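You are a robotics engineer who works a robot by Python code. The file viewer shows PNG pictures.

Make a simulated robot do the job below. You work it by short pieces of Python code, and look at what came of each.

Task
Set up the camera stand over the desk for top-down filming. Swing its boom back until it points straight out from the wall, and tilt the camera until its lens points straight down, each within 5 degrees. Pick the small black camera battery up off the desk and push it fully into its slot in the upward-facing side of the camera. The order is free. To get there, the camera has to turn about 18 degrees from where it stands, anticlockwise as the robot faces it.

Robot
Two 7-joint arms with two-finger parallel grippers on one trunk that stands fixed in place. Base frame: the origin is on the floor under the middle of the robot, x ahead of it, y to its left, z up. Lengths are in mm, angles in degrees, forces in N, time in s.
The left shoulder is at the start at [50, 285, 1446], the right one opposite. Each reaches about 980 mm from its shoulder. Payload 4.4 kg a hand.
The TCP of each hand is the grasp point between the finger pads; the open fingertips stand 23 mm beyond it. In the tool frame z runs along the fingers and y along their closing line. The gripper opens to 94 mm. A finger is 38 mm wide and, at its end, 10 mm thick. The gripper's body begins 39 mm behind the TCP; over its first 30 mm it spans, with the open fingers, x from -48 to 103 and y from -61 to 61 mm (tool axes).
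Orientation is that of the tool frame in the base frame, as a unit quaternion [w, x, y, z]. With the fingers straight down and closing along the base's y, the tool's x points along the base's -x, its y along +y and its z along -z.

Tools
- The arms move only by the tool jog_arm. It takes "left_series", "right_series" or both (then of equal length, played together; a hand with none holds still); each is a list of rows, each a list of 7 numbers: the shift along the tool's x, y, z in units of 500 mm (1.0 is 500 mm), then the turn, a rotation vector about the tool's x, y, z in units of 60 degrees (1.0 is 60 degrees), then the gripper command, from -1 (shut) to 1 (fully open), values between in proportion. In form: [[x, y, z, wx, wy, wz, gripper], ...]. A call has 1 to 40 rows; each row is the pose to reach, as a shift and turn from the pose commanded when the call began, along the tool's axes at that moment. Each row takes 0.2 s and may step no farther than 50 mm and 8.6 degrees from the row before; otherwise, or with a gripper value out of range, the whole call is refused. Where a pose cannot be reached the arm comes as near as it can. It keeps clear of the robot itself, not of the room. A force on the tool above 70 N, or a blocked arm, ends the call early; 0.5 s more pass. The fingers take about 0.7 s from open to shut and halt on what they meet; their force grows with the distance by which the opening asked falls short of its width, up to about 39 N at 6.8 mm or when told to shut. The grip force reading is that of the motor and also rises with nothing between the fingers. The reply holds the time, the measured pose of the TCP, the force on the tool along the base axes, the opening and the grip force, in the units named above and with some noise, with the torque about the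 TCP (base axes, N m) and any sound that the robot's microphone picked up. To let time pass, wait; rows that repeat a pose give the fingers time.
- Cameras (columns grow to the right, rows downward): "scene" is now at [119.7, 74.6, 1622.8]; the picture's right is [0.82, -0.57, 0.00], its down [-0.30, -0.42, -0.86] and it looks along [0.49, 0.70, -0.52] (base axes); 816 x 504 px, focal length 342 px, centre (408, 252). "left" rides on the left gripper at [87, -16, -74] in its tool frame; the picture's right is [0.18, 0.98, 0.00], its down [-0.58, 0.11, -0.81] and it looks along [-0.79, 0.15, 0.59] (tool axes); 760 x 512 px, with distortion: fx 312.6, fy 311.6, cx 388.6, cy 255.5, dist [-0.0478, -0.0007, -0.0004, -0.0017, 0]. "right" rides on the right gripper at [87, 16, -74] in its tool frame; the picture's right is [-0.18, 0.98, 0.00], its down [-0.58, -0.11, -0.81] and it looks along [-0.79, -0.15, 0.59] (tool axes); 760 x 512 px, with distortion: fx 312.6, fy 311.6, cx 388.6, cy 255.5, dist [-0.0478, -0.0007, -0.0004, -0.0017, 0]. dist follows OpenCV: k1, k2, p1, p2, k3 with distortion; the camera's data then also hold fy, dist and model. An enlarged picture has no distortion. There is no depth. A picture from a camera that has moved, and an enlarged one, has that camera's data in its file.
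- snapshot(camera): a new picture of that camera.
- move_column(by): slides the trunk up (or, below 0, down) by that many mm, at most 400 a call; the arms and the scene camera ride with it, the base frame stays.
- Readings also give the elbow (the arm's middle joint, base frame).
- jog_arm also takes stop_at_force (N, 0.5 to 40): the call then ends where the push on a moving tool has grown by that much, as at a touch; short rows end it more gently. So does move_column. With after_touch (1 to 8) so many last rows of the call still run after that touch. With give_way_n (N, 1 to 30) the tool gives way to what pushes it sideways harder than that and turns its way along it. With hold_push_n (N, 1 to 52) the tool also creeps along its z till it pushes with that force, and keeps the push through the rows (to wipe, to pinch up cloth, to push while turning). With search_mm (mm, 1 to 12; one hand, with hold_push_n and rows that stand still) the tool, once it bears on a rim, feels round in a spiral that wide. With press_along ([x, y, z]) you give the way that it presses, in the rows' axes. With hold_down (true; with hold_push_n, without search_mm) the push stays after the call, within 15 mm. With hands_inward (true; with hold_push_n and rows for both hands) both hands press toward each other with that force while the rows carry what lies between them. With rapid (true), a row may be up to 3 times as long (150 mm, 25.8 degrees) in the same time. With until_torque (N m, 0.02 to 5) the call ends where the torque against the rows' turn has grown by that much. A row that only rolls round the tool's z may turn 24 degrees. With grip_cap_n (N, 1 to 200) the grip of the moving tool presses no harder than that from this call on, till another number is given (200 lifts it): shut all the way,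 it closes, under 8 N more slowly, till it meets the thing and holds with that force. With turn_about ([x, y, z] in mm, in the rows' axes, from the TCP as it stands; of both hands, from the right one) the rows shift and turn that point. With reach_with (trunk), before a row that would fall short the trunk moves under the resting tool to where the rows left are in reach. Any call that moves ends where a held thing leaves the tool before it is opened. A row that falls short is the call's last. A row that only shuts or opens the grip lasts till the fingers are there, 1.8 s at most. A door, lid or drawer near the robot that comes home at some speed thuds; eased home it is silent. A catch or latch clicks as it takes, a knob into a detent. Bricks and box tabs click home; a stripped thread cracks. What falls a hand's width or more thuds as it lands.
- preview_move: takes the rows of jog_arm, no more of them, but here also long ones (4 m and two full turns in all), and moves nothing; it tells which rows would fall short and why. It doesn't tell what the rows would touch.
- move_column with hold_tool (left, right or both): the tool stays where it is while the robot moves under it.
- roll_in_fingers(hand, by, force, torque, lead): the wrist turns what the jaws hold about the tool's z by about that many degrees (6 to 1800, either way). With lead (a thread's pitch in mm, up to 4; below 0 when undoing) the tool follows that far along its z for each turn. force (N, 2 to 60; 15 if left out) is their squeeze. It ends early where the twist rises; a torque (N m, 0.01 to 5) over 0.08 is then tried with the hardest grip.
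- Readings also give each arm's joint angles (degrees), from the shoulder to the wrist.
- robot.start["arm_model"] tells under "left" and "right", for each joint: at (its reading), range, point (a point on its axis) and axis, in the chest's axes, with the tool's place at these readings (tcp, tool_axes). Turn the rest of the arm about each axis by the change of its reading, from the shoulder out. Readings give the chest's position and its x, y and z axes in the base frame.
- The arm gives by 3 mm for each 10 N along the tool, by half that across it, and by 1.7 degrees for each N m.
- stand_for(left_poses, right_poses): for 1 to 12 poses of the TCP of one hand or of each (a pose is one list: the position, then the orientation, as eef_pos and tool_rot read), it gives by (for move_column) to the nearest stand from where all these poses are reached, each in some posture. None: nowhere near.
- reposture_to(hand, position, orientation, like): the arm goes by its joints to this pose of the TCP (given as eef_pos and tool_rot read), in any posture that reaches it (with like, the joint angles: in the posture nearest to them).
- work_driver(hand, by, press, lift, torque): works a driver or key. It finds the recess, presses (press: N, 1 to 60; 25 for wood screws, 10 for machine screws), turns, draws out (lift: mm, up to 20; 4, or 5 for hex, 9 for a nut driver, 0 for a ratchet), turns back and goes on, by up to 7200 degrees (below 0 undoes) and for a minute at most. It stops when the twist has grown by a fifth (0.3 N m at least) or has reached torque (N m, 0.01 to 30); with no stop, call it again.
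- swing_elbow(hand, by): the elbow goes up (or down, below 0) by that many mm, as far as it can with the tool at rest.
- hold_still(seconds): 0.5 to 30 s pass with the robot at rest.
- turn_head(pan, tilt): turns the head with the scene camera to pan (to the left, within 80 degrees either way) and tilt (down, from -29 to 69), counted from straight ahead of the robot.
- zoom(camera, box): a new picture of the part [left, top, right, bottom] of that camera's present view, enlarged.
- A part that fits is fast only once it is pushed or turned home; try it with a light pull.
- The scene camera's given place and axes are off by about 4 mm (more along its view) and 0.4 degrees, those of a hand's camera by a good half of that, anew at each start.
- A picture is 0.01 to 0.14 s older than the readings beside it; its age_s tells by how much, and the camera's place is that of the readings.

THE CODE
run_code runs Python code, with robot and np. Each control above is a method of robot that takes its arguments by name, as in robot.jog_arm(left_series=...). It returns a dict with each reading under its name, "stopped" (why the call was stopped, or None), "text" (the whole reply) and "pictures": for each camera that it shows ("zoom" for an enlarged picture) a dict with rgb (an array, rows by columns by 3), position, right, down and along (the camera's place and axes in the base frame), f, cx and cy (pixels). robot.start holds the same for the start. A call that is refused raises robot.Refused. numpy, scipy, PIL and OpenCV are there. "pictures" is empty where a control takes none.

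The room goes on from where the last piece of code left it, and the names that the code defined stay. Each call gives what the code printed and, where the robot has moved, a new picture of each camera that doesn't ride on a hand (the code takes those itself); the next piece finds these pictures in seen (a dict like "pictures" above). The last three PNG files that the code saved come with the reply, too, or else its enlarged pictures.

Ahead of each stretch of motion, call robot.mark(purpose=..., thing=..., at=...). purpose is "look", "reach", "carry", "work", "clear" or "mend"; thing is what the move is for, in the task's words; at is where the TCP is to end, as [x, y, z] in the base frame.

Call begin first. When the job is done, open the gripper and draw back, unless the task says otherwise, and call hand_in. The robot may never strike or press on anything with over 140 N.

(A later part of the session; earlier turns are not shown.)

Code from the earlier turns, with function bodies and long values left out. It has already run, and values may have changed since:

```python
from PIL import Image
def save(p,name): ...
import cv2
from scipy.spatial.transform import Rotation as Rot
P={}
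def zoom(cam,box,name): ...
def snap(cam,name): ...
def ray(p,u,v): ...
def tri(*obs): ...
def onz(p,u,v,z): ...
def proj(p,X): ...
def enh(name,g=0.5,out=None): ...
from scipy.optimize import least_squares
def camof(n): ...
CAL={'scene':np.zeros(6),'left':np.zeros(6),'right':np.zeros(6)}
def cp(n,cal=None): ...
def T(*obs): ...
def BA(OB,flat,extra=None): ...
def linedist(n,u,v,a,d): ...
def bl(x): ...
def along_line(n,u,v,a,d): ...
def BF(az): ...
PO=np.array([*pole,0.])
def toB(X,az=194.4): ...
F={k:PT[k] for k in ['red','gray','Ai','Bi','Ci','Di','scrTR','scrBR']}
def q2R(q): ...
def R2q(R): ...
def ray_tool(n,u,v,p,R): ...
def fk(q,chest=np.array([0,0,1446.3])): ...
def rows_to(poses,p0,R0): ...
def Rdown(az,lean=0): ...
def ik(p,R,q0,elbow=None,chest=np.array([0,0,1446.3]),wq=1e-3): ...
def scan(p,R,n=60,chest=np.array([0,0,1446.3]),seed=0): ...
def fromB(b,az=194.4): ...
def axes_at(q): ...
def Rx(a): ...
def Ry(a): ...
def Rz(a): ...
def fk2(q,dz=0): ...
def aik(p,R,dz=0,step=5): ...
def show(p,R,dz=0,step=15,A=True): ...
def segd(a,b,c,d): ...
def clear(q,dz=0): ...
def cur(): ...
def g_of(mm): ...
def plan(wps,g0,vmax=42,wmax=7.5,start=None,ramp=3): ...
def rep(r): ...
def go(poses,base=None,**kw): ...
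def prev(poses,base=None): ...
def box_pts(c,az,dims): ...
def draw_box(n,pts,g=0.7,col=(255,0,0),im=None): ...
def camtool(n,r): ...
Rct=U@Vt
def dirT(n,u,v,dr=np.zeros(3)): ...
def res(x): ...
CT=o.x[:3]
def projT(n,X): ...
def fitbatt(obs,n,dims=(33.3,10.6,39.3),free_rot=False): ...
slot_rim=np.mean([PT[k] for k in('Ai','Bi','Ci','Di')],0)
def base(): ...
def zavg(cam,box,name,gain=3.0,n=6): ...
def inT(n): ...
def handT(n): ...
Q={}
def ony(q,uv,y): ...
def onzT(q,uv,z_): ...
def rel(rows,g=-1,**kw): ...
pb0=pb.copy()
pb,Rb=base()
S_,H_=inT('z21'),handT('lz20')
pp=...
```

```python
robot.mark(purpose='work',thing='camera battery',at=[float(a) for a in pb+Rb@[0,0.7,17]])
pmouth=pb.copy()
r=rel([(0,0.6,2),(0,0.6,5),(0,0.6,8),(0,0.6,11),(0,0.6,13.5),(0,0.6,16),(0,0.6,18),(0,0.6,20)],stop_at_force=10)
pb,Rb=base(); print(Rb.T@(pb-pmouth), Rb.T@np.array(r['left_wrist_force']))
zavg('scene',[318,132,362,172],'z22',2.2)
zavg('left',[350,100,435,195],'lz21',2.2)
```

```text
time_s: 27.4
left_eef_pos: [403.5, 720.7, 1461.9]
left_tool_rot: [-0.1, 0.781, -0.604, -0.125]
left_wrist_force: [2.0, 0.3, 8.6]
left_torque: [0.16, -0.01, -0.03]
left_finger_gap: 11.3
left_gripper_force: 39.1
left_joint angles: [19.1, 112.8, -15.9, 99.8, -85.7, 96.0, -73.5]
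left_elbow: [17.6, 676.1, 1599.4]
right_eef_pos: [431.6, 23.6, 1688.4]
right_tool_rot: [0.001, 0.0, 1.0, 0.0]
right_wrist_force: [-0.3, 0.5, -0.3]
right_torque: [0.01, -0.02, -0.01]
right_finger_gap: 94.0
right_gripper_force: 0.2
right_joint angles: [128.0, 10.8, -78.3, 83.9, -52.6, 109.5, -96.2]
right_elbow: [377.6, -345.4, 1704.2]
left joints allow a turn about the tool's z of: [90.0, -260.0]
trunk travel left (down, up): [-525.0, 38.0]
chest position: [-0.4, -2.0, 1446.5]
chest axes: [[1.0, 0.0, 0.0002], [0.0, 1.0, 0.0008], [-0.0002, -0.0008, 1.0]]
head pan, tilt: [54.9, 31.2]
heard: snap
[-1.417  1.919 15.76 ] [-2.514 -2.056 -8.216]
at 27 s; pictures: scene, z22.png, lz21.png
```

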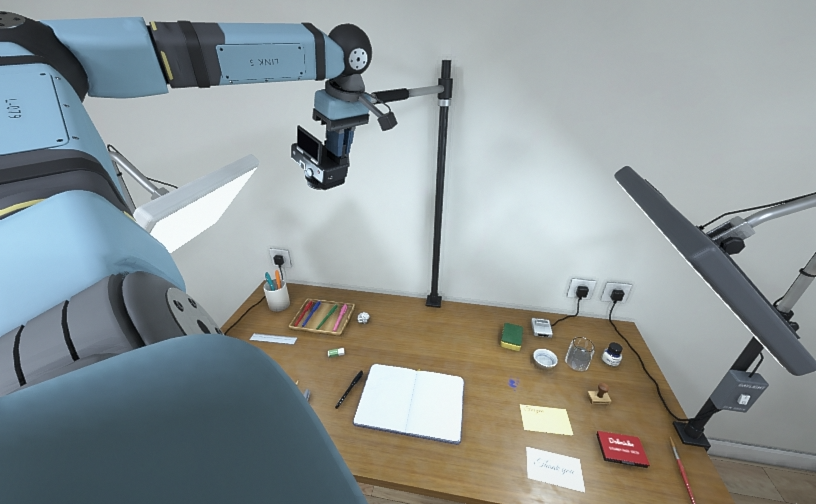

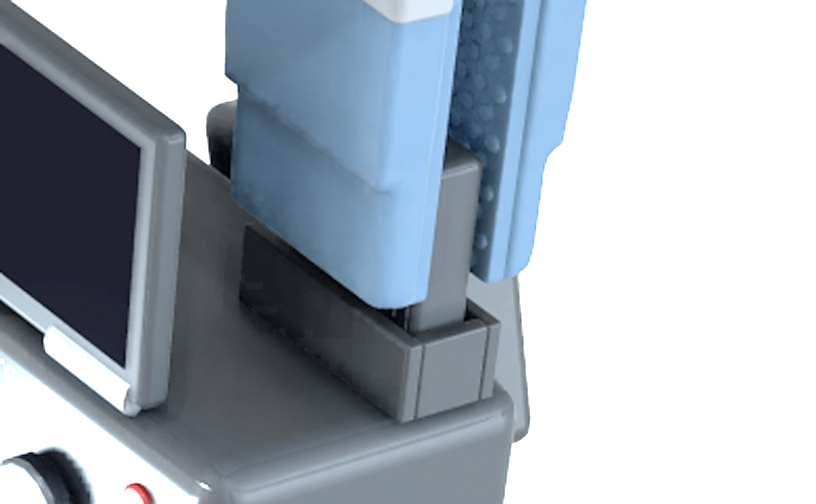

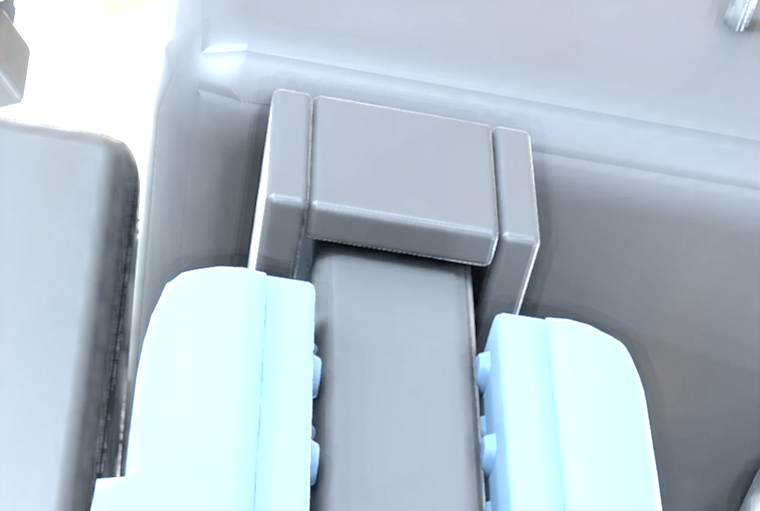

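```python
S_,H_=inT('z22'),handT('lz21')
pp=dict(Co=[(501,322),(270,197)],Do=[(407,346),(540,241)],Di=[(413,336),(493,265)],Cbase=[(493,398),(273,89)],Dbase=[(400,422),(530,131)])
for k,(a,b_) in pp.items():
    Q[k],e=tri((S_,*a),(H_,*b_)); print(k,Q[k],e)
print('batt top D',ony(S_,(432,178),6.2),'topC',ony(S_,(483,162),-5.6))
zavg('left',[320,100,470,290],'lz22',1.5)
fitbatt([((1,-1,-1),(339,269)),((1,1,-1),(425,279)),((-1,1,-1),(378,428))],'lz17')
```

```text
Co [18.4 -9.7 31.3] [0.5, 0.5]
Do [18.5  9.7 30.9] [0.3, 0.3]
Di [16.2  6.8 30.9] [0.5, 0.5]
Cbase [18.4 -9.9 45.4] [0.6, 0.6]
Dbase [18.8  9.8 44.6] [0.3, 0.3]
batt top D [16.3  6.2  3.7] topC [14.7 -5.6  4.4]
[-3.94  0.53 24.02  0.01  0.03 -0.14] [ 3.2 -0.9 -0.3  0.1 -3.6  0.9  0.1  0.3 -1.4]
at 27 s; pictures: lz22.png
```

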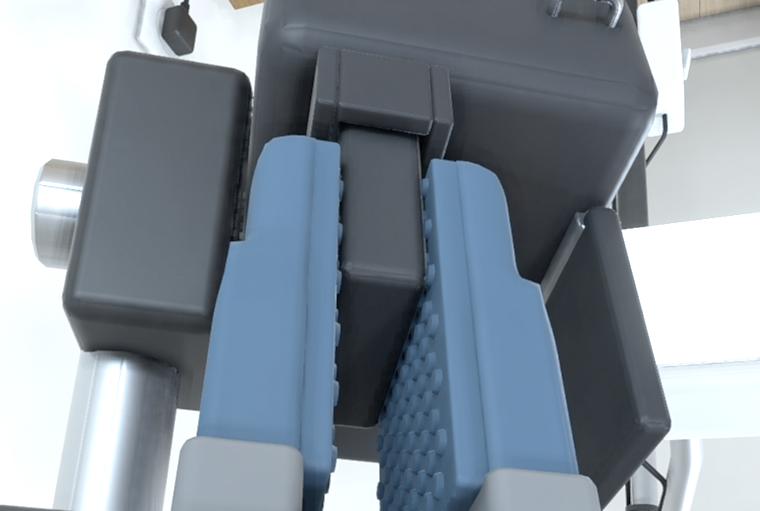

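```python
c,d=ray(cp('lz18'),40,293); 
cb=BF(194.4).T@(c-PO); db=BF(194.4).T@d; print('bolt',cb+db*(3.5-cb[1])/db[1])
b=(pmouth+Rb@[0,0.6,20],Rb)      # commanded pose
Rv=Rdown(284.4)
go_=g_of(17.5)
up=lambda d: b[0]-Rb[:,2]*d
first=[(up(3),Rb,-1),(up(3.5),Rb,go_),(up(3.5),Rb,go_)]
hov2=fromB((459,-47,1446.5+23+8))
rest=plan([(up(45),Rb,go_),(fromB((450,25,1538)),Rdown(284.4,8),g_of(8)),(fromB((459,-45,1518)),Rv,-1),(hov2,Rv,-1)],go_,vmax=24,start=(up(3.5),Rb))
for p_,R_,g_ in rest: print(toB(p_+23*R_[:,2]),round(g_,2))
prev(first+rest,b)
```

```text
bolt [ 373.571    3.5   1412.882]
[ 433.4   55.9 1443.5] -0.63
[ 433.3   61.7 1455.8] -0.63
[ 433.7   66.  1476.8] -0.63
[ 437.8   56.9 1496.7] -0.7
[ 444.4   39.5 1509.8] -0.77
[ 450.7   18.8 1515.1] -0.84
[ 454.4   -3.8 1512.4] -0.89
[ 457.1  -26.2 1507. ] -0.93
[ 459.   -45.  1495.2] -1.0
[ 459.   -46.7 1473.7] -1.0
[ 459.   -47.  1460.1] -1.0
[ 459.   -47.  1454.5] -1.0
15 every row is in reach
at 27 s; pictures: scene
```

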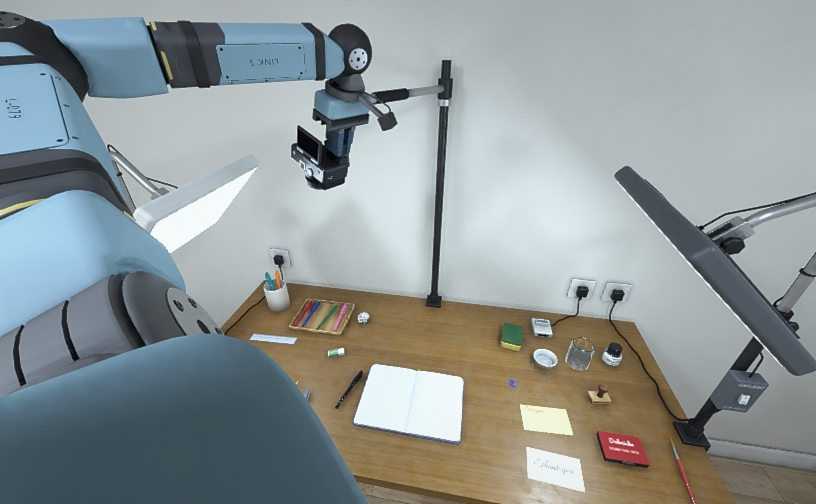

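```python
robot.mark(purpose='clear',thing='camera battery',at=[float(a) for a in up(50)])
first=[(up(3.5),Rb,-1),(up(3.5),Rb,go_),(up(3.5),Rb,go_),(up(9),Rb,go_),(up(22),Rb,go_),(up(38),Rb,go_),(up(50),Rb,go_)]
r=go(first,b); CMD=(up(50),Rb.copy())
zavg('scene',[285,120,365,195],'z23',1.5)
zavg('left',[290,10,520,200],'lz23',1.5)
```

```text
time_s: 29.6
left_eef_pos: [407.2, 705.3, 1504.3]
left_tool_rot: [-0.1, 0.781, -0.604, -0.122]
left_wrist_force: [0.3, 0.1, 1.0]
left_torque: [-0.01, 0.0, -0.01]
left_finger_gap: 17.4
left_gripper_force: 0.0
left_joint angles: [16.2, 115.0, -9.1, 98.6, -82.5, 99.4, -73.5]
left_elbow: [20.3, 663.1, 1618.2]
right_eef_pos: [432.4, 25.9, 1688.6]
right_tool_rot: [0.001, 0.0, 1.0, 0.0]
right_wrist_force: [-0.2, 0.6, 0.0]
right_torque: [-0.05, -0.03, -0.02]
right_finger_gap: 94.0
right_gripper_force: 0.1
right_joint angles: [128.0, 10.7, -78.3, 83.9, -52.6, 109.5, -96.2]
right_elbow: [377.6, -345.4, 1704.2]
left joints allow a turn about the tool's z of: [90.0, -260.0]
trunk travel left (down, up): [-525.0, 38.0]
chest position: [0.6, 0.1, 1446.9]
chest axes: [[1.0, 0.0, 0.0001], [0.0, 1.0, 0.0], [-0.0001, 0.0, 1.0]]
head pan, tilt: [54.9, 31.2]
at 30 s; pictures: scene, z23.png, lz23.png
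```

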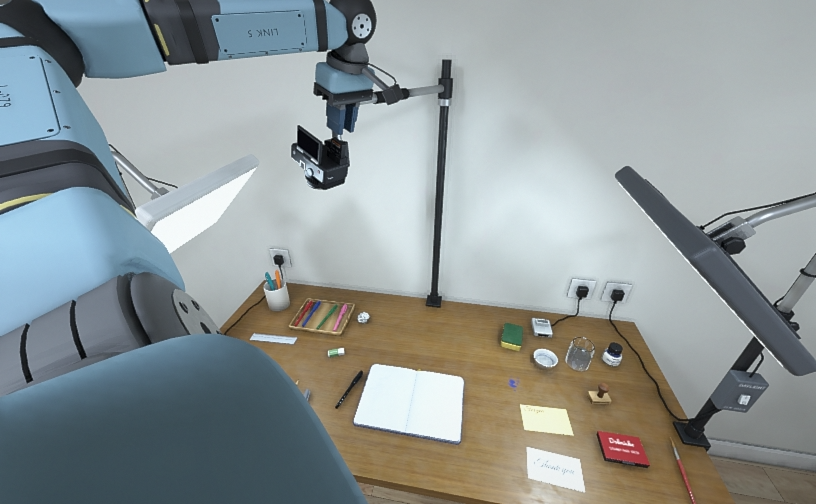

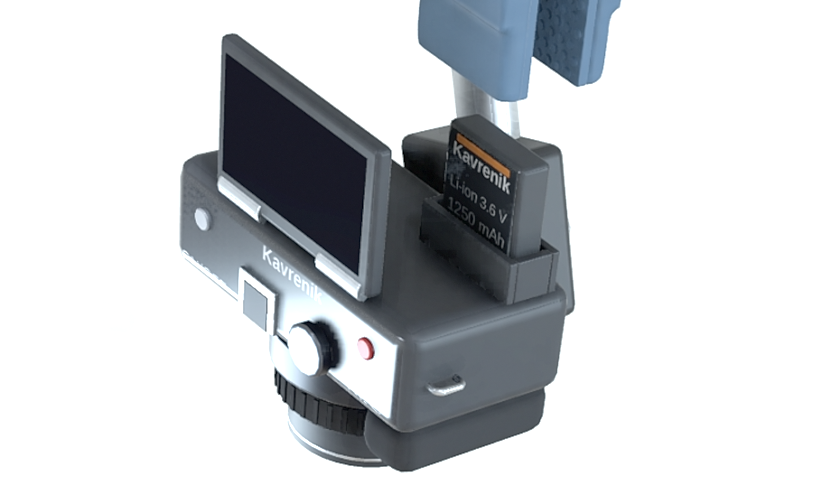

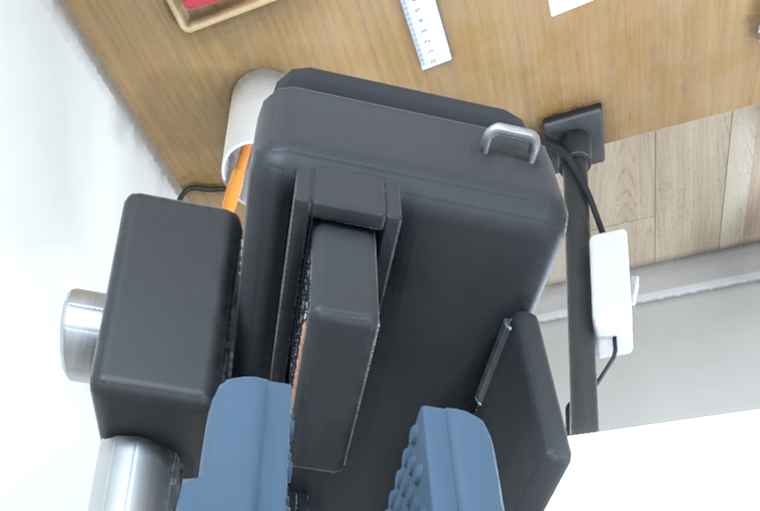

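```python
pb,Rb=base(); S_,H_=inT('z23'),handT('lz23')
for k,(a,b_) in dict(topD=[(520,168),(379,321)],topC=[(549,161),(309,311)],Do=[(512,264),(402,218)],Co=[(560,252),(294,203)],Dbase=[(507,305),(400,186)]).items():
    print(k,tri((S_,*a),(H_,*b_)))
robot.mark(purpose='reach',thing='camera',at=[float(a) for a in hov2])
path=plan([(fromB((450,25,1538)),Rdown(284.4,8),g_of(8)),(fromB((459,-45,1518)),Rv,-1),(hov2,Rv,-1)],go_,vmax=24,start=CMD)
prev(path,CMD)
r=go(path,CMD); CMD=(hov2.copy(),Rv.copy())
print(toB(base()[0]),toB(hov2))
zavg('scene',[270,95,365,195],'z24',1.3)
zavg('left',[270,20,540,260],'lz24',1.5)
```

```text
topD (array([12.6,  5.4, 50. ]), [0.5, 0.5])
topC (array([11.9, -6.2, 50.6]), [0.4, 0.4])
Do (array([17.5,  9.5, 77.6]), [0.1, 0.1])
Co (array([ 16. , -10.4,  79.2]), [0.2, 0.2])
Dbase (array([17.3,  9.8, 91.5]), [0.2, 0.2])
11 every row is in reach
time_s: 32.1
left_eef_pos: [353.0, 818.5, 1477.6]
left_tool_rot: [0.002, 0.791, -0.612, 0.001]
left_wrist_force: [0.5, -0.1, -0.1]
left_torque: [-0.01, 0.04, -0.02]
left_finger_gap: 0.0
left_gripper_force: 29.4
left_joint angles: [31.7, 113.0, -29.4, 82.3, -71.0, 96.7, -93.9]
left_elbow: [-19.8, 673.8, 1587.0]
right_eef_pos: [432.6, 26.3, 1688.6]
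right_tool_rot: [0.001, 0.0, 1.0, 0.0]
right_wrist_force: [0.9, -0.3, 0.0]
right_torque: [0.0, 0.0, -0.01]
right_finger_gap: 94.0
right_gripper_force: 0.1
right_joint angles: [128.0, 10.7, -78.3, 83.7, -52.6, 109.6, -96.3]
right_elbow: [375.0, -344.7, 1703.2]
left joints allow a turn about the tool's z of: [80.0, -290.0]
trunk travel left (down, up): [-525.0, 38.0]
chest position: [-0.3, 0.2, 1446.5]
chest axes: [[1.0, 0.0, 0.0], [0.0, 1.0, -0.0003], [0.0, 0.0003, 1.0]]
head pan, tilt: [54.9, 31.2]
[ 458.7  -47.8 1478.5] [ 459.   -47.  1477.5]
at 32 s; pictures: scene, z24.png, lz24.png
```

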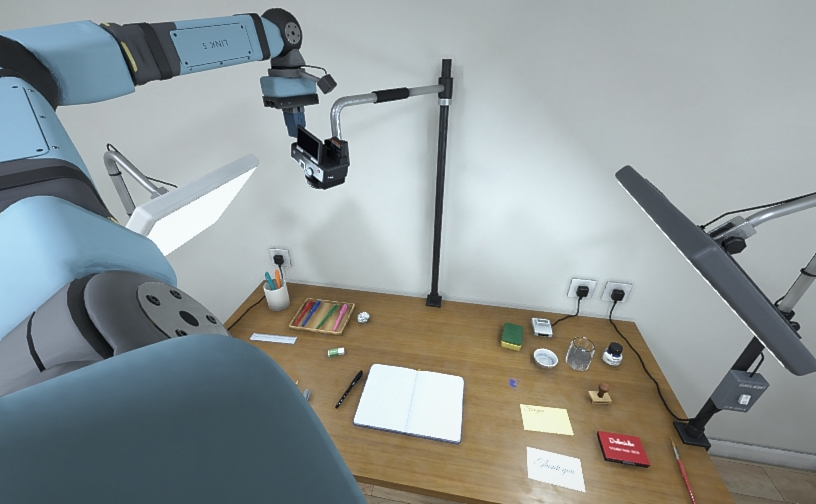

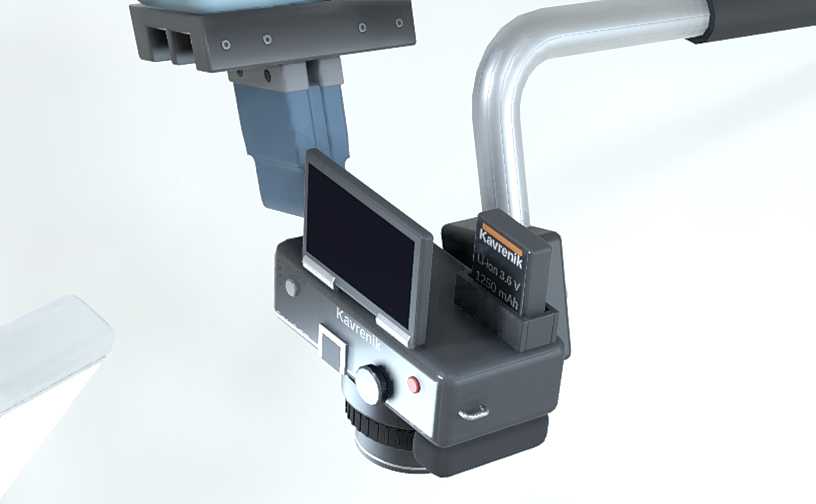

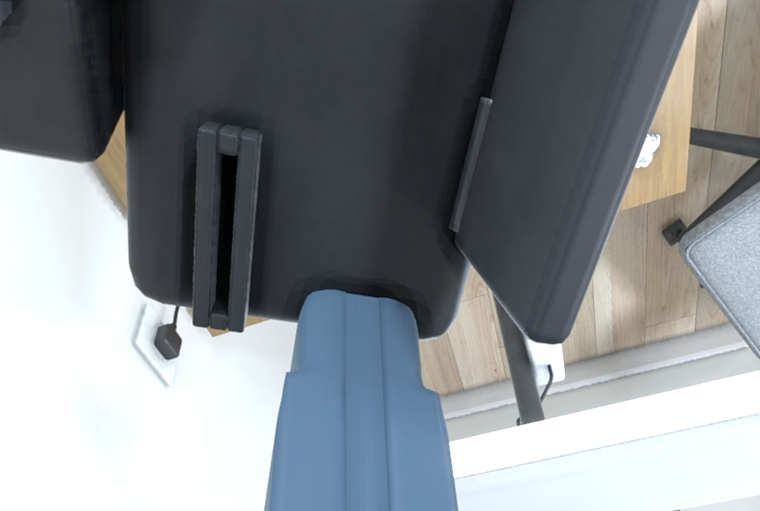

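```python
def tip_pose(th):
    t=np.radians(th); return fromB((459,3.5-53*np.cos(t)+18*np.sin(t)-5.7,1413+53*np.sin(t)+18*np.cos(t)+23))
robot.mark(purpose='work',thing='camera',at=[float(a) for a in tip_pose(0)])
path=[(hov2-[0,0,4],Rv,-1)]+[(tip_pose(th),Rv,-1) for th in (18,14,10,6,3,0)]
r=go(path,CMD,stop_at_force=30)
print(toB(base()[0]),toB(tip_pose(0)))
zavg('scene',[275,110,365,195],'z25',1.3)
zavg('left',[270,20,540,260],'lz25',1.5)
```

```text
time_s: 33.9
left_eef_pos: [352.8, 825.6, 1457.1]
left_tool_rot: [-0.002, 0.791, -0.612, 0.002]
left_wrist_force: [1.0, 2.0, 7.3]
left_torque: [0.0, -0.01, 0.02]
left_finger_gap: 0.0
left_gripper_force: 29.0
left_joint angles: [33.2, 112.7, -33.2, 82.5, -71.4, 94.1, -94.7]
left_elbow: [-20.4, 680.1, 1579.2]
right_eef_pos: [431.1, 23.5, 1689.5]
right_tool_rot: [0.001, 0.0, 1.0, 0.0]
right_wrist_force: [0.5, 0.1, 0.1]
right_torque: [0.02, -0.02, 0.04]
right_finger_gap: 94.0
right_gripper_force: 0.0
right_joint angles: [128.0, 10.7, -78.3, 83.7, -52.6, 109.6, -96.3]
right_elbow: [375.0, -344.7, 1703.2]
left joints allow a turn about the tool's z of: [80.0, -300.0]
trunk travel left (down, up): [-525.0, 38.0]
chest position: [-0.2, -1.0, 1444.9]
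chest axes: [[1.0, 0.0, 0.0001], [0.0, 1.0, 0.0006], [-0.0001, -0.0006, 1.0]]
head pan, tilt: [54.9, 31.2]
[ 458.4  -54.8 1457.9] [ 459.   -55.2 1454. ]
at 34 s; pictures: scene, z25.png, lz25.png
```

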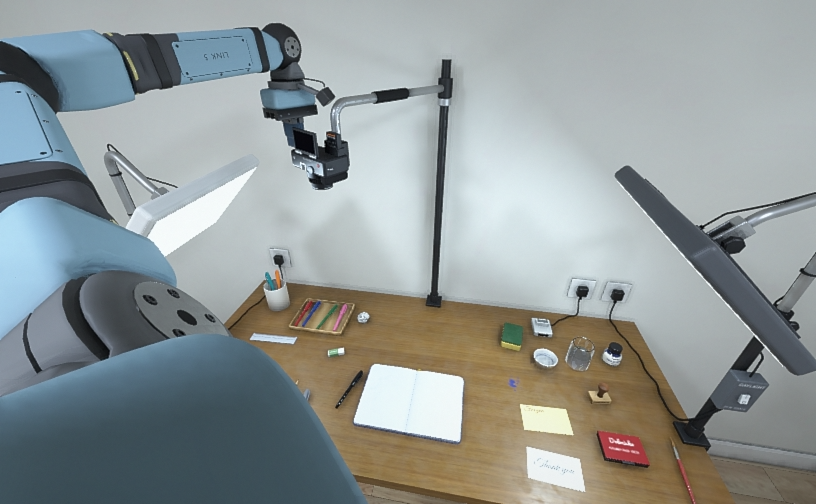

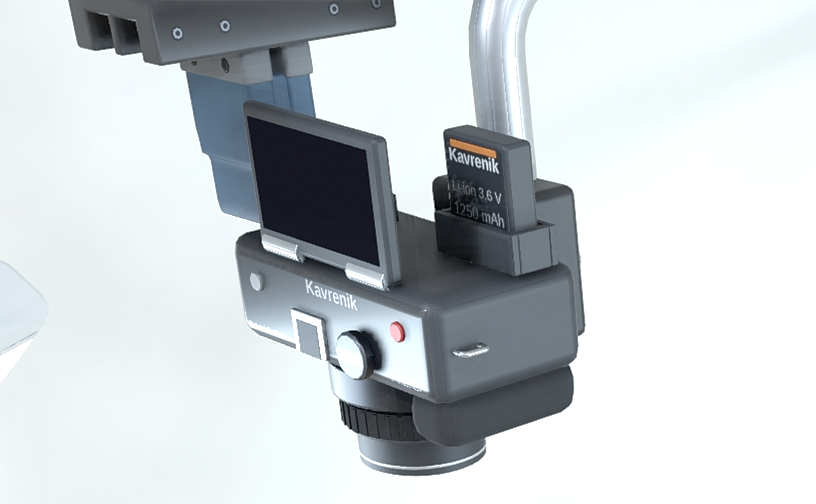

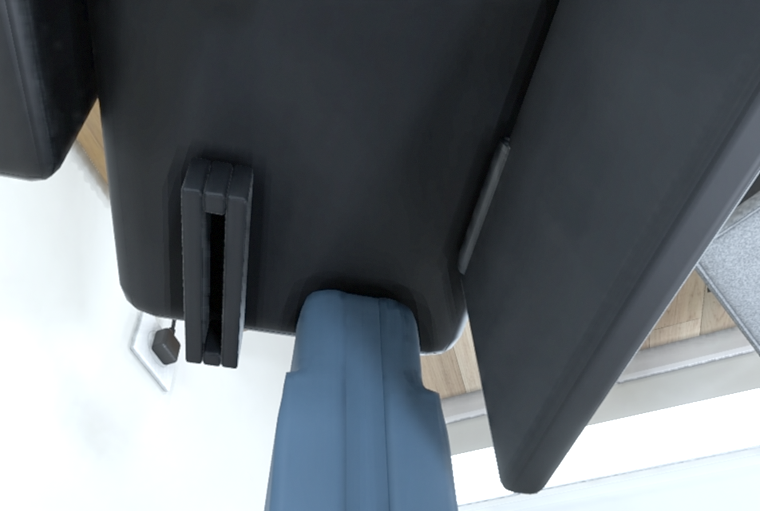

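```python
def onA(n,u,v,a,az=194.4):
    c,d=ray(cp(n),u,v); cb=BF(az).T@(c-PO); db=BF(az).T@d; return cb+db*(a-cb[0])/db[0]
def tilt(n,f,az=194.4):
    A=dict(red=482.4,gray=482.4,TL=480.6,TR=480.6,BR=480.6,BL=480.6)
    X={k:onA(n,*f[k],A[k],az) for k in f}
    ang=lambda l,r_: round(float(np.degrees(np.arctan2(X[l][2]-X[r_][2],X[r_][1]-X[l][1]))),1)
    angv=lambda t,b_: round(float(np.degrees(np.arctan2(X[t][1]-X[b_][1],X[t][2]-X[b_][2]))),1)
    print({k:v.round(1) for k,v in X.items()})
    print('buttons',ang('gray','red'),'screen top',ang('TL','TR'),'bottom',ang('BL','BR'),'sides',angv('TR','BR'),angv('TL','BL'))
tilt('z23',dict(red=(367,348),gray=(202,219),TL=(226,52),TR=(368,163),BR=(357,275),BL=(221,173)))
tilt('z25',dict(red=(398,332),gray=(257,281),TL=(250,117),TR=(367,146),BR=(379,266),BL=(263,228)))
```

```text
{'red': array([ 482.4,   44. , 1405.1]), 'gray': array([ 482.4,  -34.6, 1429.5]), 'TL': array([ 480.6,   -8.8, 1482.5]), 'TR': array([ 480.6,   54.5, 1460.6]), 'BR': array([ 480.6,   41.5, 1426.2]), 'BL': array([ 480.6,  -22.3, 1445.3])}
buttons 17.2 screen top 19.0 bottom 16.7 sides 20.7 20.0
{'red': array([ 482.4,   45. , 1416.5]), 'gray': array([ 482.4,  -36.9, 1418.5]), 'TL': array([ 480.6,  -26.3, 1475.8]), 'TR': array([ 480.6,   39.7, 1475.7]), 'BR': array([ 480.6,   36.8, 1436.7]), 'BL': array([ 480.6,  -30. , 1438. ])}
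buttons 1.4 screen top 0.1 bottom 1.1 sides 4.2 5.6
at 34 s; pictures: none, as the robot has not moved
```

```python
AX=np.array([0,3.5,1413.])
def toC(X,az=194.4,th=18): return Rx(np.radians(th))@(BF(az).T@(np.array(X)-PO)-AX)
def fromC(c,az,th): return PO+BF(az)@(Rx(-np.radians(th))@c+AX)
MODEL={k:toC(F[k]) for k in F}
print({k:v.round(1) for k,v in MODEL.items()})
def fitcam(obs,x0=(194.4,0)):
    def res(x): return np.concatenate([proj(cp(n),fromC(MODEL[k],x[0],x[1])+[0,0,x[2]])-uv for n,k,uv in obs]+[[x[2]*2]])
    o=least_squares(res,[*x0,0]); print('az,tilt,dz',o.x.round(2),'rms px',np.sqrt(np.mean(o.fun**2)).round(1),o.fun.round()); return o.x
fitcam([('z23','red',(367,348)),('z23','gray',(202,219)),('z23','scrTL',(226,52)),('z23','scrTR',(368,163)),('z23','scrBR',(357,275)),('z23','Do',(512,264)),('z23','Co',(560,252)),('z23','Dbot',(507,305))],(194,18))
fitcam([('z25','red',(398,332)),('z25','gray',(257,281)),('z25','scrTL',(250,117)),('z25','scrTR',(367,146)),('z25','scrBR',(379,266)),('z25','Do',(512,236)),('z25','Co',(553,224)),('z25','Dbot',(516,277))])
zavg('scene',[288,120,354,193],'z26',1.3)
im=np.array(Image.open('z26.png'))
for u,w in((-56,18),(-56,-18)):
    a_=proj(cp('z26'),fromC([483,u,w],194.4,0));b_=proj(cp('z26'),fromC([483,-u,w],194.4,0)); cv2.line(im,tuple(a_.astype(int)),tuple(b_.astype(int)),(255,0,0),1)
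for u in(-33,33):
    a_=proj(cp('z26'),fromC([480.6,u,20],194.4,0));b_=proj(cp('z26'),fromC([480.6,u,63],194.4,0)); cv2.line(im,tuple(a_.astype(int)),tuple(b_.astype(int)),(255,0,0),1)
Image.fromarray(im).save('z26.png')
```

```text
{'red': array([481.6,  40.1,   4.2]), 'gray': array([483.3, -39.2,   5. ]), 'Ai': array([440.7,  18.1,  31.8]), 'Bi': array([428. ,  18.1,  32.2]), 'Ci': array([428. ,  53.9,  31.9]), 'Di': array([440.4,  53.9,  31.9]), 'scrTR': array([480.3,  33.6,  62.6]), 'scrBR': array([480.4,  33.2,  24.9]), 'scrTL': array([480.9, -32.4,  62.2]), 'Ao': array([443.5,  15.6,  31.9]), 'Bo': array([426.5,  16.1,  32.6]), 'Co': array([427.2,  58.4,  33.1]), 'Do': array([444.2,  57.6,  33.1]), 'Dbot': array([442.9,  56.2,  18.4]), 'blockFR': array([412.3,  13.9,  36.3]), 'blockFL': array([413.8, -32.1,  22.5]), 'blockBR': array([388.5,  13.8,  36.7]), 'bodyTopFR': array([478.2,  53.9,  14.1]), 'bodyTopFL': array([482.2, -52.3,  17.4]), 'bodyBotFR': array([477.8,  51.4, -17.8]), 'bodyBotFL': array([481.2, -53.2, -13.2]), 'dial': array([486.7,  18.2,  -7.4]), 'lug': array([468.4,  62.7,  -0.4]), 'hingeR': array([480. ,  33.7,  19.5]), 'hingeL': array([480.1, -35.1,  17.8])}
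az,tilt,dz [194.33  18.48   0.03] rms px 1.5 [-1.  1.  1. -0.  1.  1.  0. -4.  2.  1. -0.  1. -2.  2.  0. -0.  0.]
az,tilt,dz [194.42   1.68  -0.07] rms px 1.2 [ 0.  1. -0. -0. -2. -1.  0.  3.  2. -0. -0. -2. -0.  0. -0. -1. -0.]
at 34 s; pictures: z26.png
```

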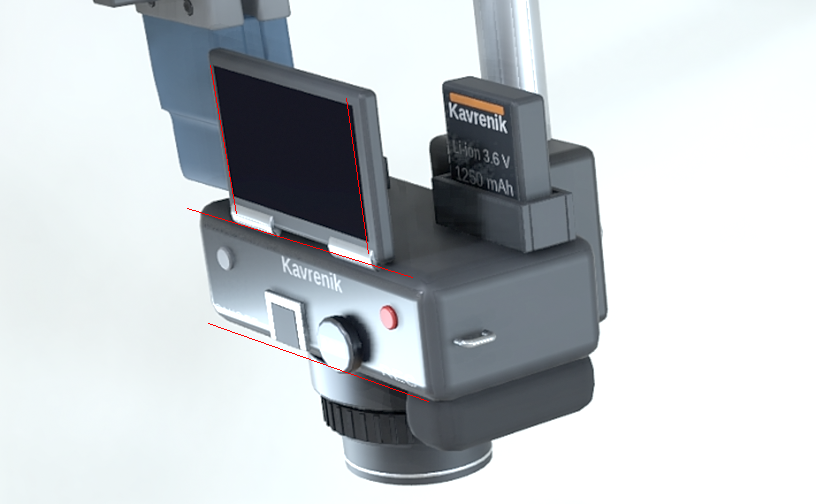

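```python
CMD=(tip_pose(0),Rv.copy())
t1=tip_pose(0)-[0,0,1.5]
robot.mark(purpose='work',thing='camera',at=[float(a) for a in t1])
r=go([(t1,Rv,-1)],CMD,stop_at_force=15); CMD=(t1,Rv.copy())
t2=fromB((459,-57,1535))
robot.mark(purpose='clear',thing='camera',at=[float(a) for a in t2])
r=go(plan([(t2,Rv,-1)],-1,vmax=28,start=CMD),CMD); CMD=(t2,Rv.copy())
zavg('scene',[275,110,365,195],'z27',1.3)
zavg('left',[230,0,560,200],'lz27',1.5)
```

```text
time_s: 34.6
left_eef_pos: [351.8, 824.6, 1454.4]
left_tool_rot: [-0.002, 0.791, -0.612, 0.002]
left_wrist_force: [1.2, 1.9, 6.1]
left_torque: [-0.04, -0.05, 0.03]
left_finger_gap: 0.0
left_gripper_force: 30.2
left_joint angles: [33.2, 112.7, -33.4, 82.6, -71.4, 94.0, -94.7]
left_elbow: [-20.4, 680.1, 1579.2]
right_eef_pos: [431.1, 23.5, 1689.5]
right_tool_rot: [0.001, 0.0, 1.0, 0.0]
right_wrist_force: [0.1, 0.3, 0.0]
right_torque: [-0.01, -0.02, 0.0]
right_finger_gap: 94.0
right_gripper_force: 0.0
right_joint angles: [128.0, 10.7, -78.3, 83.7, -52.6, 109.6, -96.3]
right_elbow: [375.0, -344.7, 1703.2]
left joints allow a turn about the tool's z of: [80.0, -300.0]
trunk travel left (down, up): [-525.0, 38.0]
chest position: [-0.2, -1.0, 1444.9]
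chest axes: [[1.0, 0.0, 0.0002], [0.0, 1.0, 0.0006], [-0.0002, -0.0006, 1.0]]
head pan, tilt: [54.9, 31.2]
time_s: 36.2
left_eef_pos: [351.0, 828.0, 1536.0]
left_tool_rot: [0.001, 0.79, -0.613, 0.002]
left_wrist_force: [-0.5, 0.0, 0.4]
left_torque: [-0.03, 0.01, 0.01]
left_finger_gap: 0.0
left_gripper_force: 29.9
left_joint angles: [23.4, 116.9, -21.0, 76.1, -66.9, 100.1, -97.7]
left_elbow: [-8.5, 661.6, 1619.3]
right_eef_pos: [431.3, 24.3, 1688.1]
right_tool_rot: [0.001, 0.0, 1.0, 0.0]
right_wrist_force: [0.0, 0.8, 0.4]
right_torque: [-0.02, -0.04, -0.03]
right_finger_gap: 94.0
right_gripper_force: 0.0
right_joint angles: [128.1, 10.7, -78.3, 83.6, -52.6, 109.7, -96.3]
right_elbow: [376.1, -348.2, 1705.0]
left joints allow a turn about the tool's z of: [70.0, -290.0]
trunk travel left (down, up): [-525.0, 38.0]
chest position: [0.1, -0.8, 1444.3]
chest axes: [[1.0, 0.0, 0.0], [0.0, 1.0, 0.0001], [0.0, -0.0001, 1.0]]
head pan, tilt: [54.9, 31.2]
at 36 s; pictures: scene, z27.png, lz27.png
```

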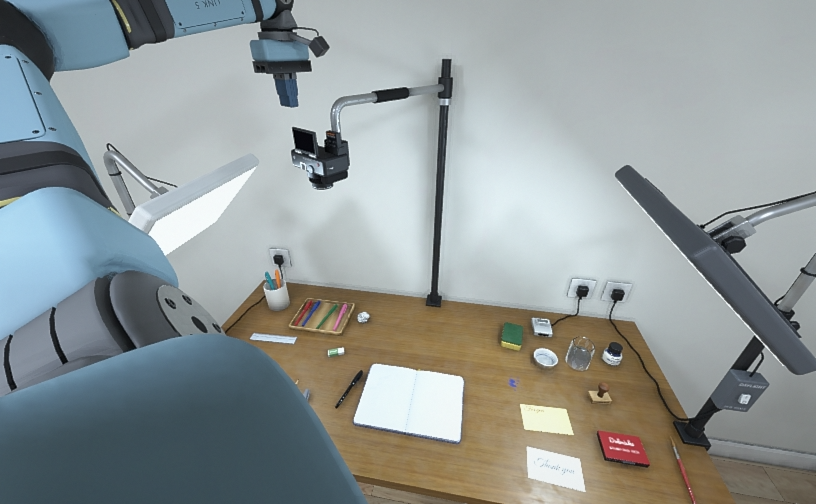

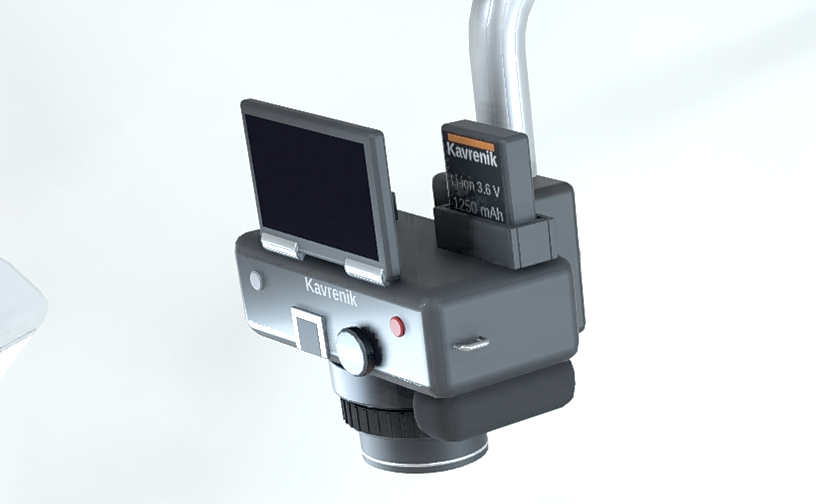

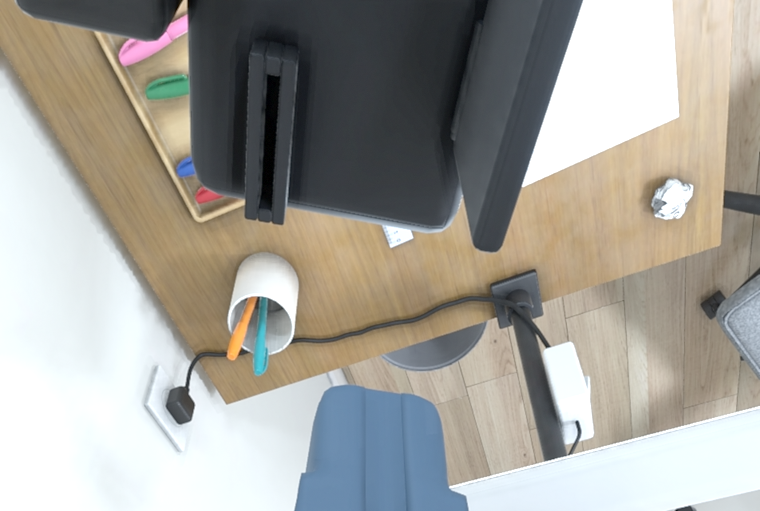

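```python
fitcam([('z27','red',(397.5,327)),('z27','gray',(256,280)),('z27','scrTL',(245,115)),('z27','scrTR',(364,140)),('z27','scrBR',(377,261)),('z27','Do',(510,229)),('z27','Co',(552,217)),('z27','Dbot',(516,271))])
AZ0=194.6; RH=240
def hpose(az,dz=0,lean=-14):
    R=Rdown(az-180,lean); return fromB((RH,0,1517.6),az)-R[:,2]*dz,R
hp,hR=hpose(AZ0)
gh=g_of(66)
path=plan([(fromB((385,-45,1572)),Rdown(320,-5),g_of(30)),(hpose(AZ0,52)[0]+BF(AZ0)@[6,-3,0],Rdown(370,-13),gh),(hpose(AZ0,28)[0],hR,gh),(hp,hR,gh)],-1,vmax=30,start=CMD)
for p_,R_,g_ in path: print(toB(p_+23*R_[:,2]),round((g_+1)*47))
swing=[(*hpose(a),-1) for a in np.linspace(AZ0,224.9,8)]
prev(path+swing+[(*hpose(224.9,70),0)],CMD)
```

```text
az,tilt,dz [194.43   0.57  -0.26] rms px 1.3 [-0.  0.  0. -0.  1. -1.  0.  3.  2. -1. -0. -2. -1.  1. -1. -2. -1.]
[ 455.7  -56.7 1514.6] 1
[ 447.4  -55.8 1520.9] 5
[ 434.   -53.9 1530.6] 11
[ 418.4  -51.3 1539.8] 17
[ 402.2  -47.9 1546.3] 23
[ 385.5  -43.8 1549.1] 29
[ 367.3  -38.7 1549.1] 35
[ 347.5  -32.3 1549. ] 40
[ 326.9  -25.2 1548.8] 45
[ 306.3  -17.9 1548.3] 51
[ 286.2  -11.1 1547.7] 56
[ 267.6   -5.3 1546.7] 61
[ 250.3   -1.  1543.3] 66
[ 240.     1.1 1518.6] 66
[ 235.6    1.1 1502.2] 66
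[ 234.4    0.8 1495.3] 66
25 every row is in reach
at 36 s; pictures: scene
```

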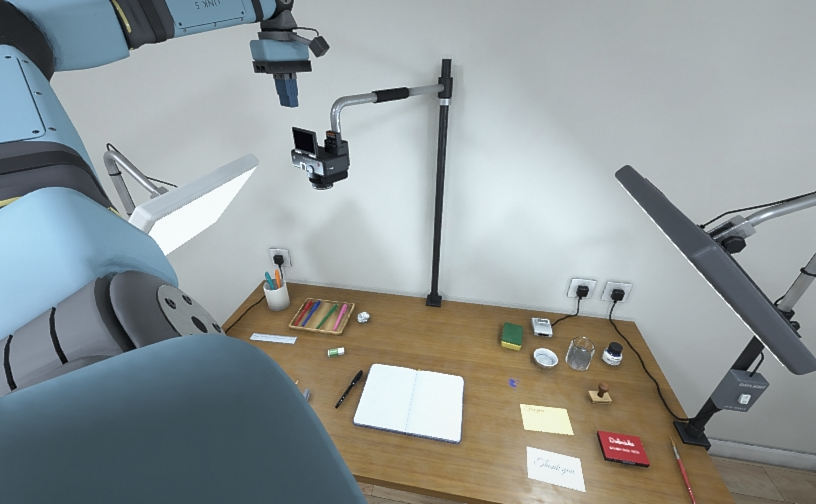

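```python
path=plan([(fromB((385,-45,1582)),Rdown(320,-5),g_of(30)),(hpose(AZ0,62)[0]+BF(AZ0)@[6,-3,0],Rdown(370,-13),gh),(hpose(AZ0,32)[0],hR,gh),(hp,hR,gh)],-1,vmax=30,start=CMD)
pv=robot.preview_move(left_series=rows_to(path,*CMD))['text']; print(pv)
if 'every row' in pv:
    robot.mark(purpose='reach',thing='boom',at=[float(a) for a in hp])
    r=go(path,CMD); CMD=(hp.copy(),hR.copy())
    print(toB(base()[0],AZ0))
    snap('left','l6'); zavg('scene',[330,30,470,130],'z28',1.2)
```

```text
every row is in reach
time_s: 40.0
left_eef_pos: [576.0, 827.0, 1515.5]
left_tool_rot: [-0.015, 0.984, 0.128, 0.119]
left_wrist_force: [-0.2, -0.1, 0.6]
left_torque: [0.01, -0.01, 0.05]
left_finger_gap: 66.3
left_gripper_force: 0.2
left_joint angles: [-29.0, 128.2, 2.7, 50.6, -41.8, 76.3, -14.1]
left_elbow: [192.0, 611.9, 1662.0]
right_eef_pos: [431.3, 24.5, 1688.0]
right_tool_rot: [0.001, 0.0, 1.0, 0.0]
right_wrist_force: [-0.5, 0.5, -0.2]
right_torque: [-0.01, -0.04, 0.0]
right_finger_gap: 94.0
right_gripper_force: 0.2
right_joint angles: [128.1, 10.7, -78.2, 83.6, -52.6, 109.7, -96.3]
right_elbow: [376.1, -348.2, 1705.0]
left joints allow a turn about the tool's z of: [160.0, -200.0]
trunk travel left (down, up): [-525.0, 38.0]
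chest position: [0.1, -0.6, 1444.4]
chest axes: [[1.0, 0.0, 0.0], [0.0, 1.0, 0.0], [0.0, 0.0, 1.0]]
head pan, tilt: [54.9, 31.2]
[ 240.2   -2.1 1517.3]
at 40 s; pictures: scene, l6.png, z28.png
```

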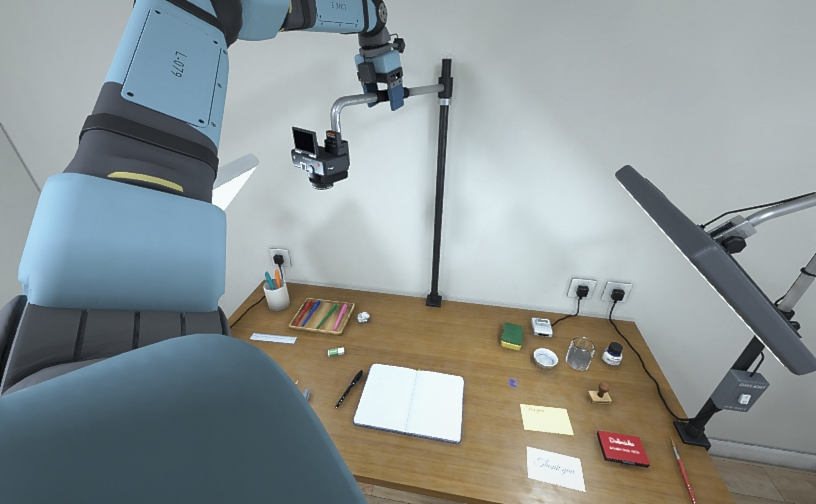

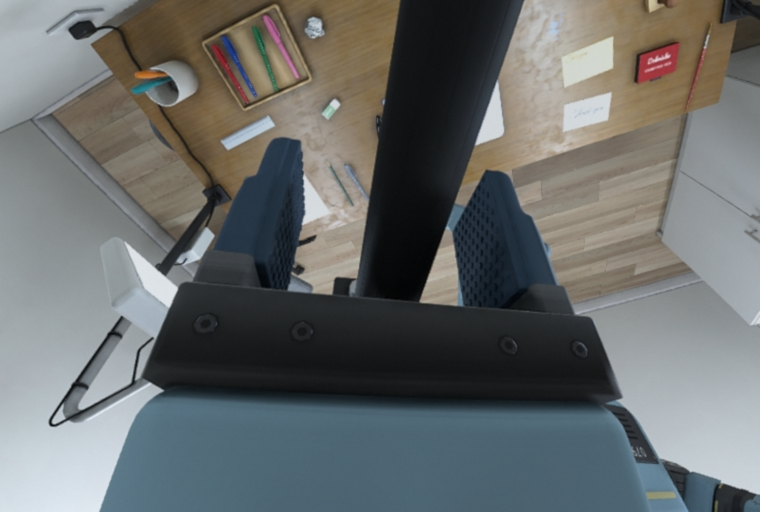

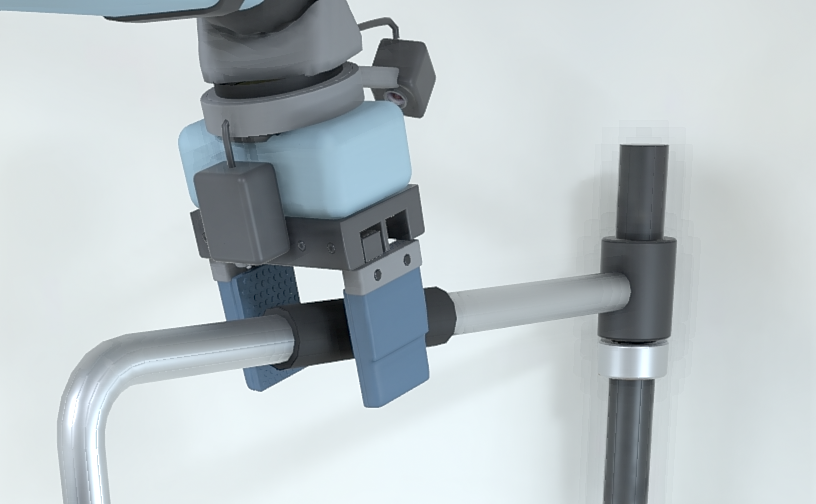

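```python
H_=handT('l6')
def res(x):
    a=np.array([0,x[0],x[1]]); d=np.array([np.cos(np.radians(14)),np.tan(np.radians(x[3])),np.sin(np.radians(-14))]); out=[]
    d=hR.T@BF(AZ0)@[-1,0,0]+[0,np.tan(np.radians(x[3])),0]; d/=np.linalg.norm(d)
    for uv,sg in (((399,2),-1),((378,150),-1),((358,280),-1),((523,2),1),((472,150),1),((422,292),1)):
        c,r_=ray(H_,*uv); n=np.cross(r_,d); n/=np.linalg.norm(n); n*=np.sign(n[1]); out.append((c-a)@n-sg*x[2])
    return out+[x[1]*0.3]
o=least_squares(res,[3,0,15,0]); print(o.x,o.fun)
```

```text
[ 5.013 -0.04  13.445 -0.336] [-0.353  0.157  0.196  0.266  0.002 -0.268 -0.012]
at 40 s; pictures: none, as the robot has not moved
```

```python
pc=CMD[0]+CMD[1]@[0,4.5,0]; Rc_=CMD[1]
robot.mark(purpose='reach',thing='boom',at=[float(a) for a in pc])
r=go([(pc,Rc_,g_of(45)),(pc,Rc_,-1)],CMD); CMD=(pc,Rc_)
def about(da,pose):
    Rr=Rz(np.radians(da)); return PO+Rr@(pose[0]-PO),Rr@pose[1]
if 20<r['left_finger_gap']<40:
    n=14; v=np.array([min(1,(i+.6)/4,(n-i-.4)/4) for i in range(n)]); ang=np.cumsum(v)/v.sum()*29.9
    end=about(29.9,CMD)
    robot.mark(purpose='work',thing='boom',at=[float(a) for a in end[0]])
    r=go([(*about(a,CMD),-1) for a in ang],CMD); CMD=end
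    snap('left','l7'); snap('scene','s7')
```

```text
time_s: 40.9
left_eef_pos: [579.3, 822.2, 1517.8]
left_tool_rot: [-0.015, 0.984, 0.13, 0.119]
left_wrist_force: [0.1, 1.1, -0.5]
left_torque: [0.0, -0.01, 0.09]
left_finger_gap: 26.5
left_gripper_force: 38.7
left_joint angles: [-28.8, 128.5, 2.7, 51.3, -41.8, 76.0, -13.3]
left_elbow: [194.3, 614.4, 1663.1]
right_eef_pos: [431.2, 24.6, 1688.0]
right_tool_rot: [0.001, 0.0, 1.0, 0.0]
right_wrist_force: [0.7, 0.4, -0.1]
right_torque: [-0.01, -0.02, -0.01]
right_finger_gap: 94.0
right_gripper_force: 0.1
right_joint angles: [128.1, 10.7, -78.2, 83.6, -52.6, 109.7, -96.3]
right_elbow: [376.1, -348.2, 1705.0]
left joints allow a turn about the tool's z of: [160.0, -200.0]
trunk travel left (down, up): [-525.0, 38.0]
chest position: [0.1, -0.6, 1444.4]
chest axes: [[1.0, 0.0, 0.0], [0.0, 1.0, -0.0001], [0.0, 0.0001, 1.0]]
head pan, tilt: [54.9, 31.2]
time_s: 44.0
left_eef_pos: [639.6, 714.8, 1517.5]
left_tool_rot: [-0.047, 0.919, 0.376, 0.113]
left_wrist_force: [-4.7, 0.2, 0.1]
left_torque: [0.05, 0.44, -0.05]
left_finger_gap: 26.5
left_gripper_force: 39.5
left_joint angles: [-32.1, 136.3, 8.0, 60.6, -48.4, 73.0, 31.2]
left_elbow: [230.5, 571.3, 1694.5]
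right_eef_pos: [430.8, 23.4, 1689.3]
right_tool_rot: [0.001, 0.0, 1.0, 0.0]
right_wrist_force: [-0.5, -0.1, 0.5]
right_torque: [0.08, 0.04, 0.04]
right_finger_gap: 94.0
right_gripper_force: 0.0
right_joint angles: [128.0, 10.7, -78.3, 83.8, -52.7, 109.5, -96.2]
right_elbow: [374.3, -344.2, 1704.0]
left joints allow a turn about the tool's z of: [210.0, -150.0]
trunk travel left (down, up): [-525.0, 38.0]
chest position: [-1.9, -0.9, 1447.0]
chest axes: [[1.0, 0.0, 0.0005], [0.0, 1.0, 0.0002], [-0.0005, -0.0002, 1.0]]
head pan, tilt: [54.9, 31.2]
at 44 s; pictures: scene, l7.png, s7.png
```

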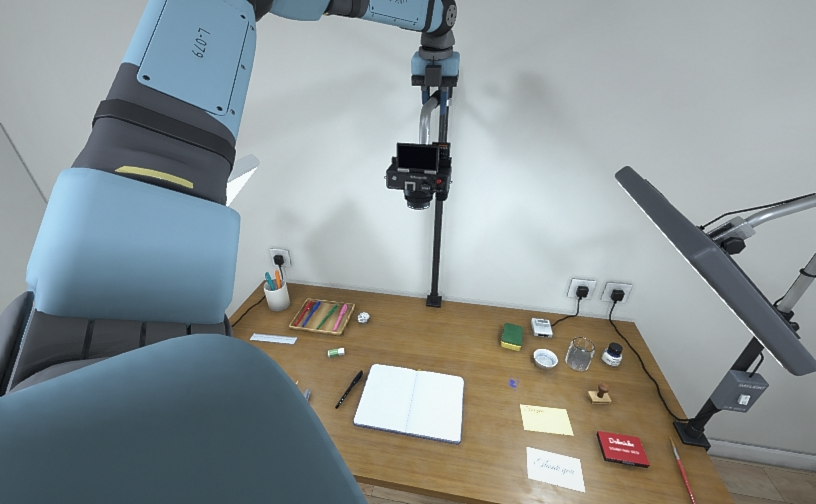

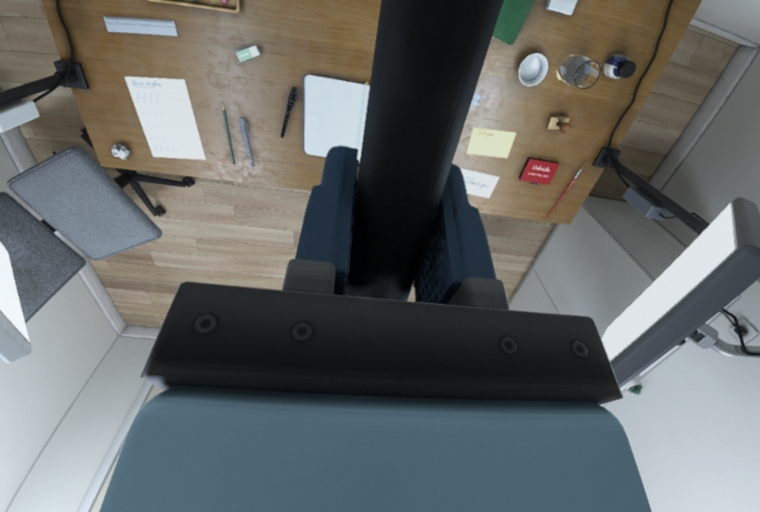

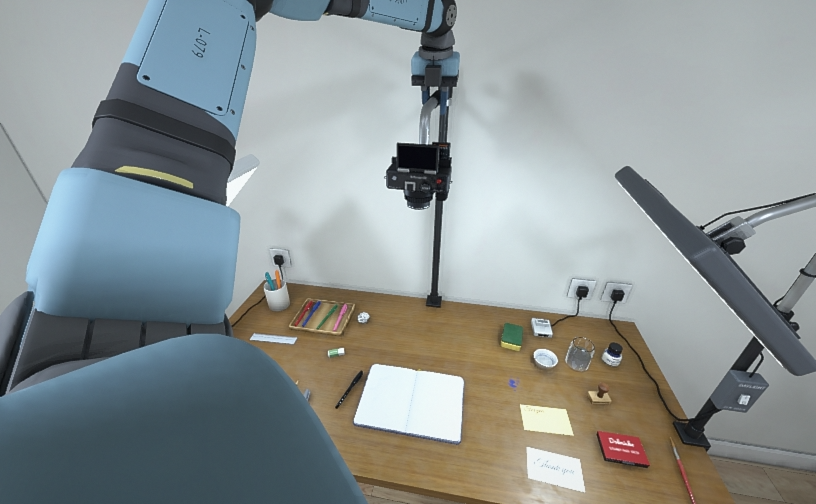

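```python
zavg('scene',[365,130,475,220],'z29',1.5)
for k in('red','gray','scrTL','scrTR','scrBR'): print(k,proj(cp('z29'),fromC(MODEL[k],224.4,0.5)).round())
print(toB(base()[0],224.9))
```

```text
red [519. 286.]
gray [272. 268.]
scrTL [294.  86.]
scrTR [509.  96.]
scrBR [502. 219.]
[ 239.7    1.6 1518.1]
at 44 s; pictures: z29.png
```

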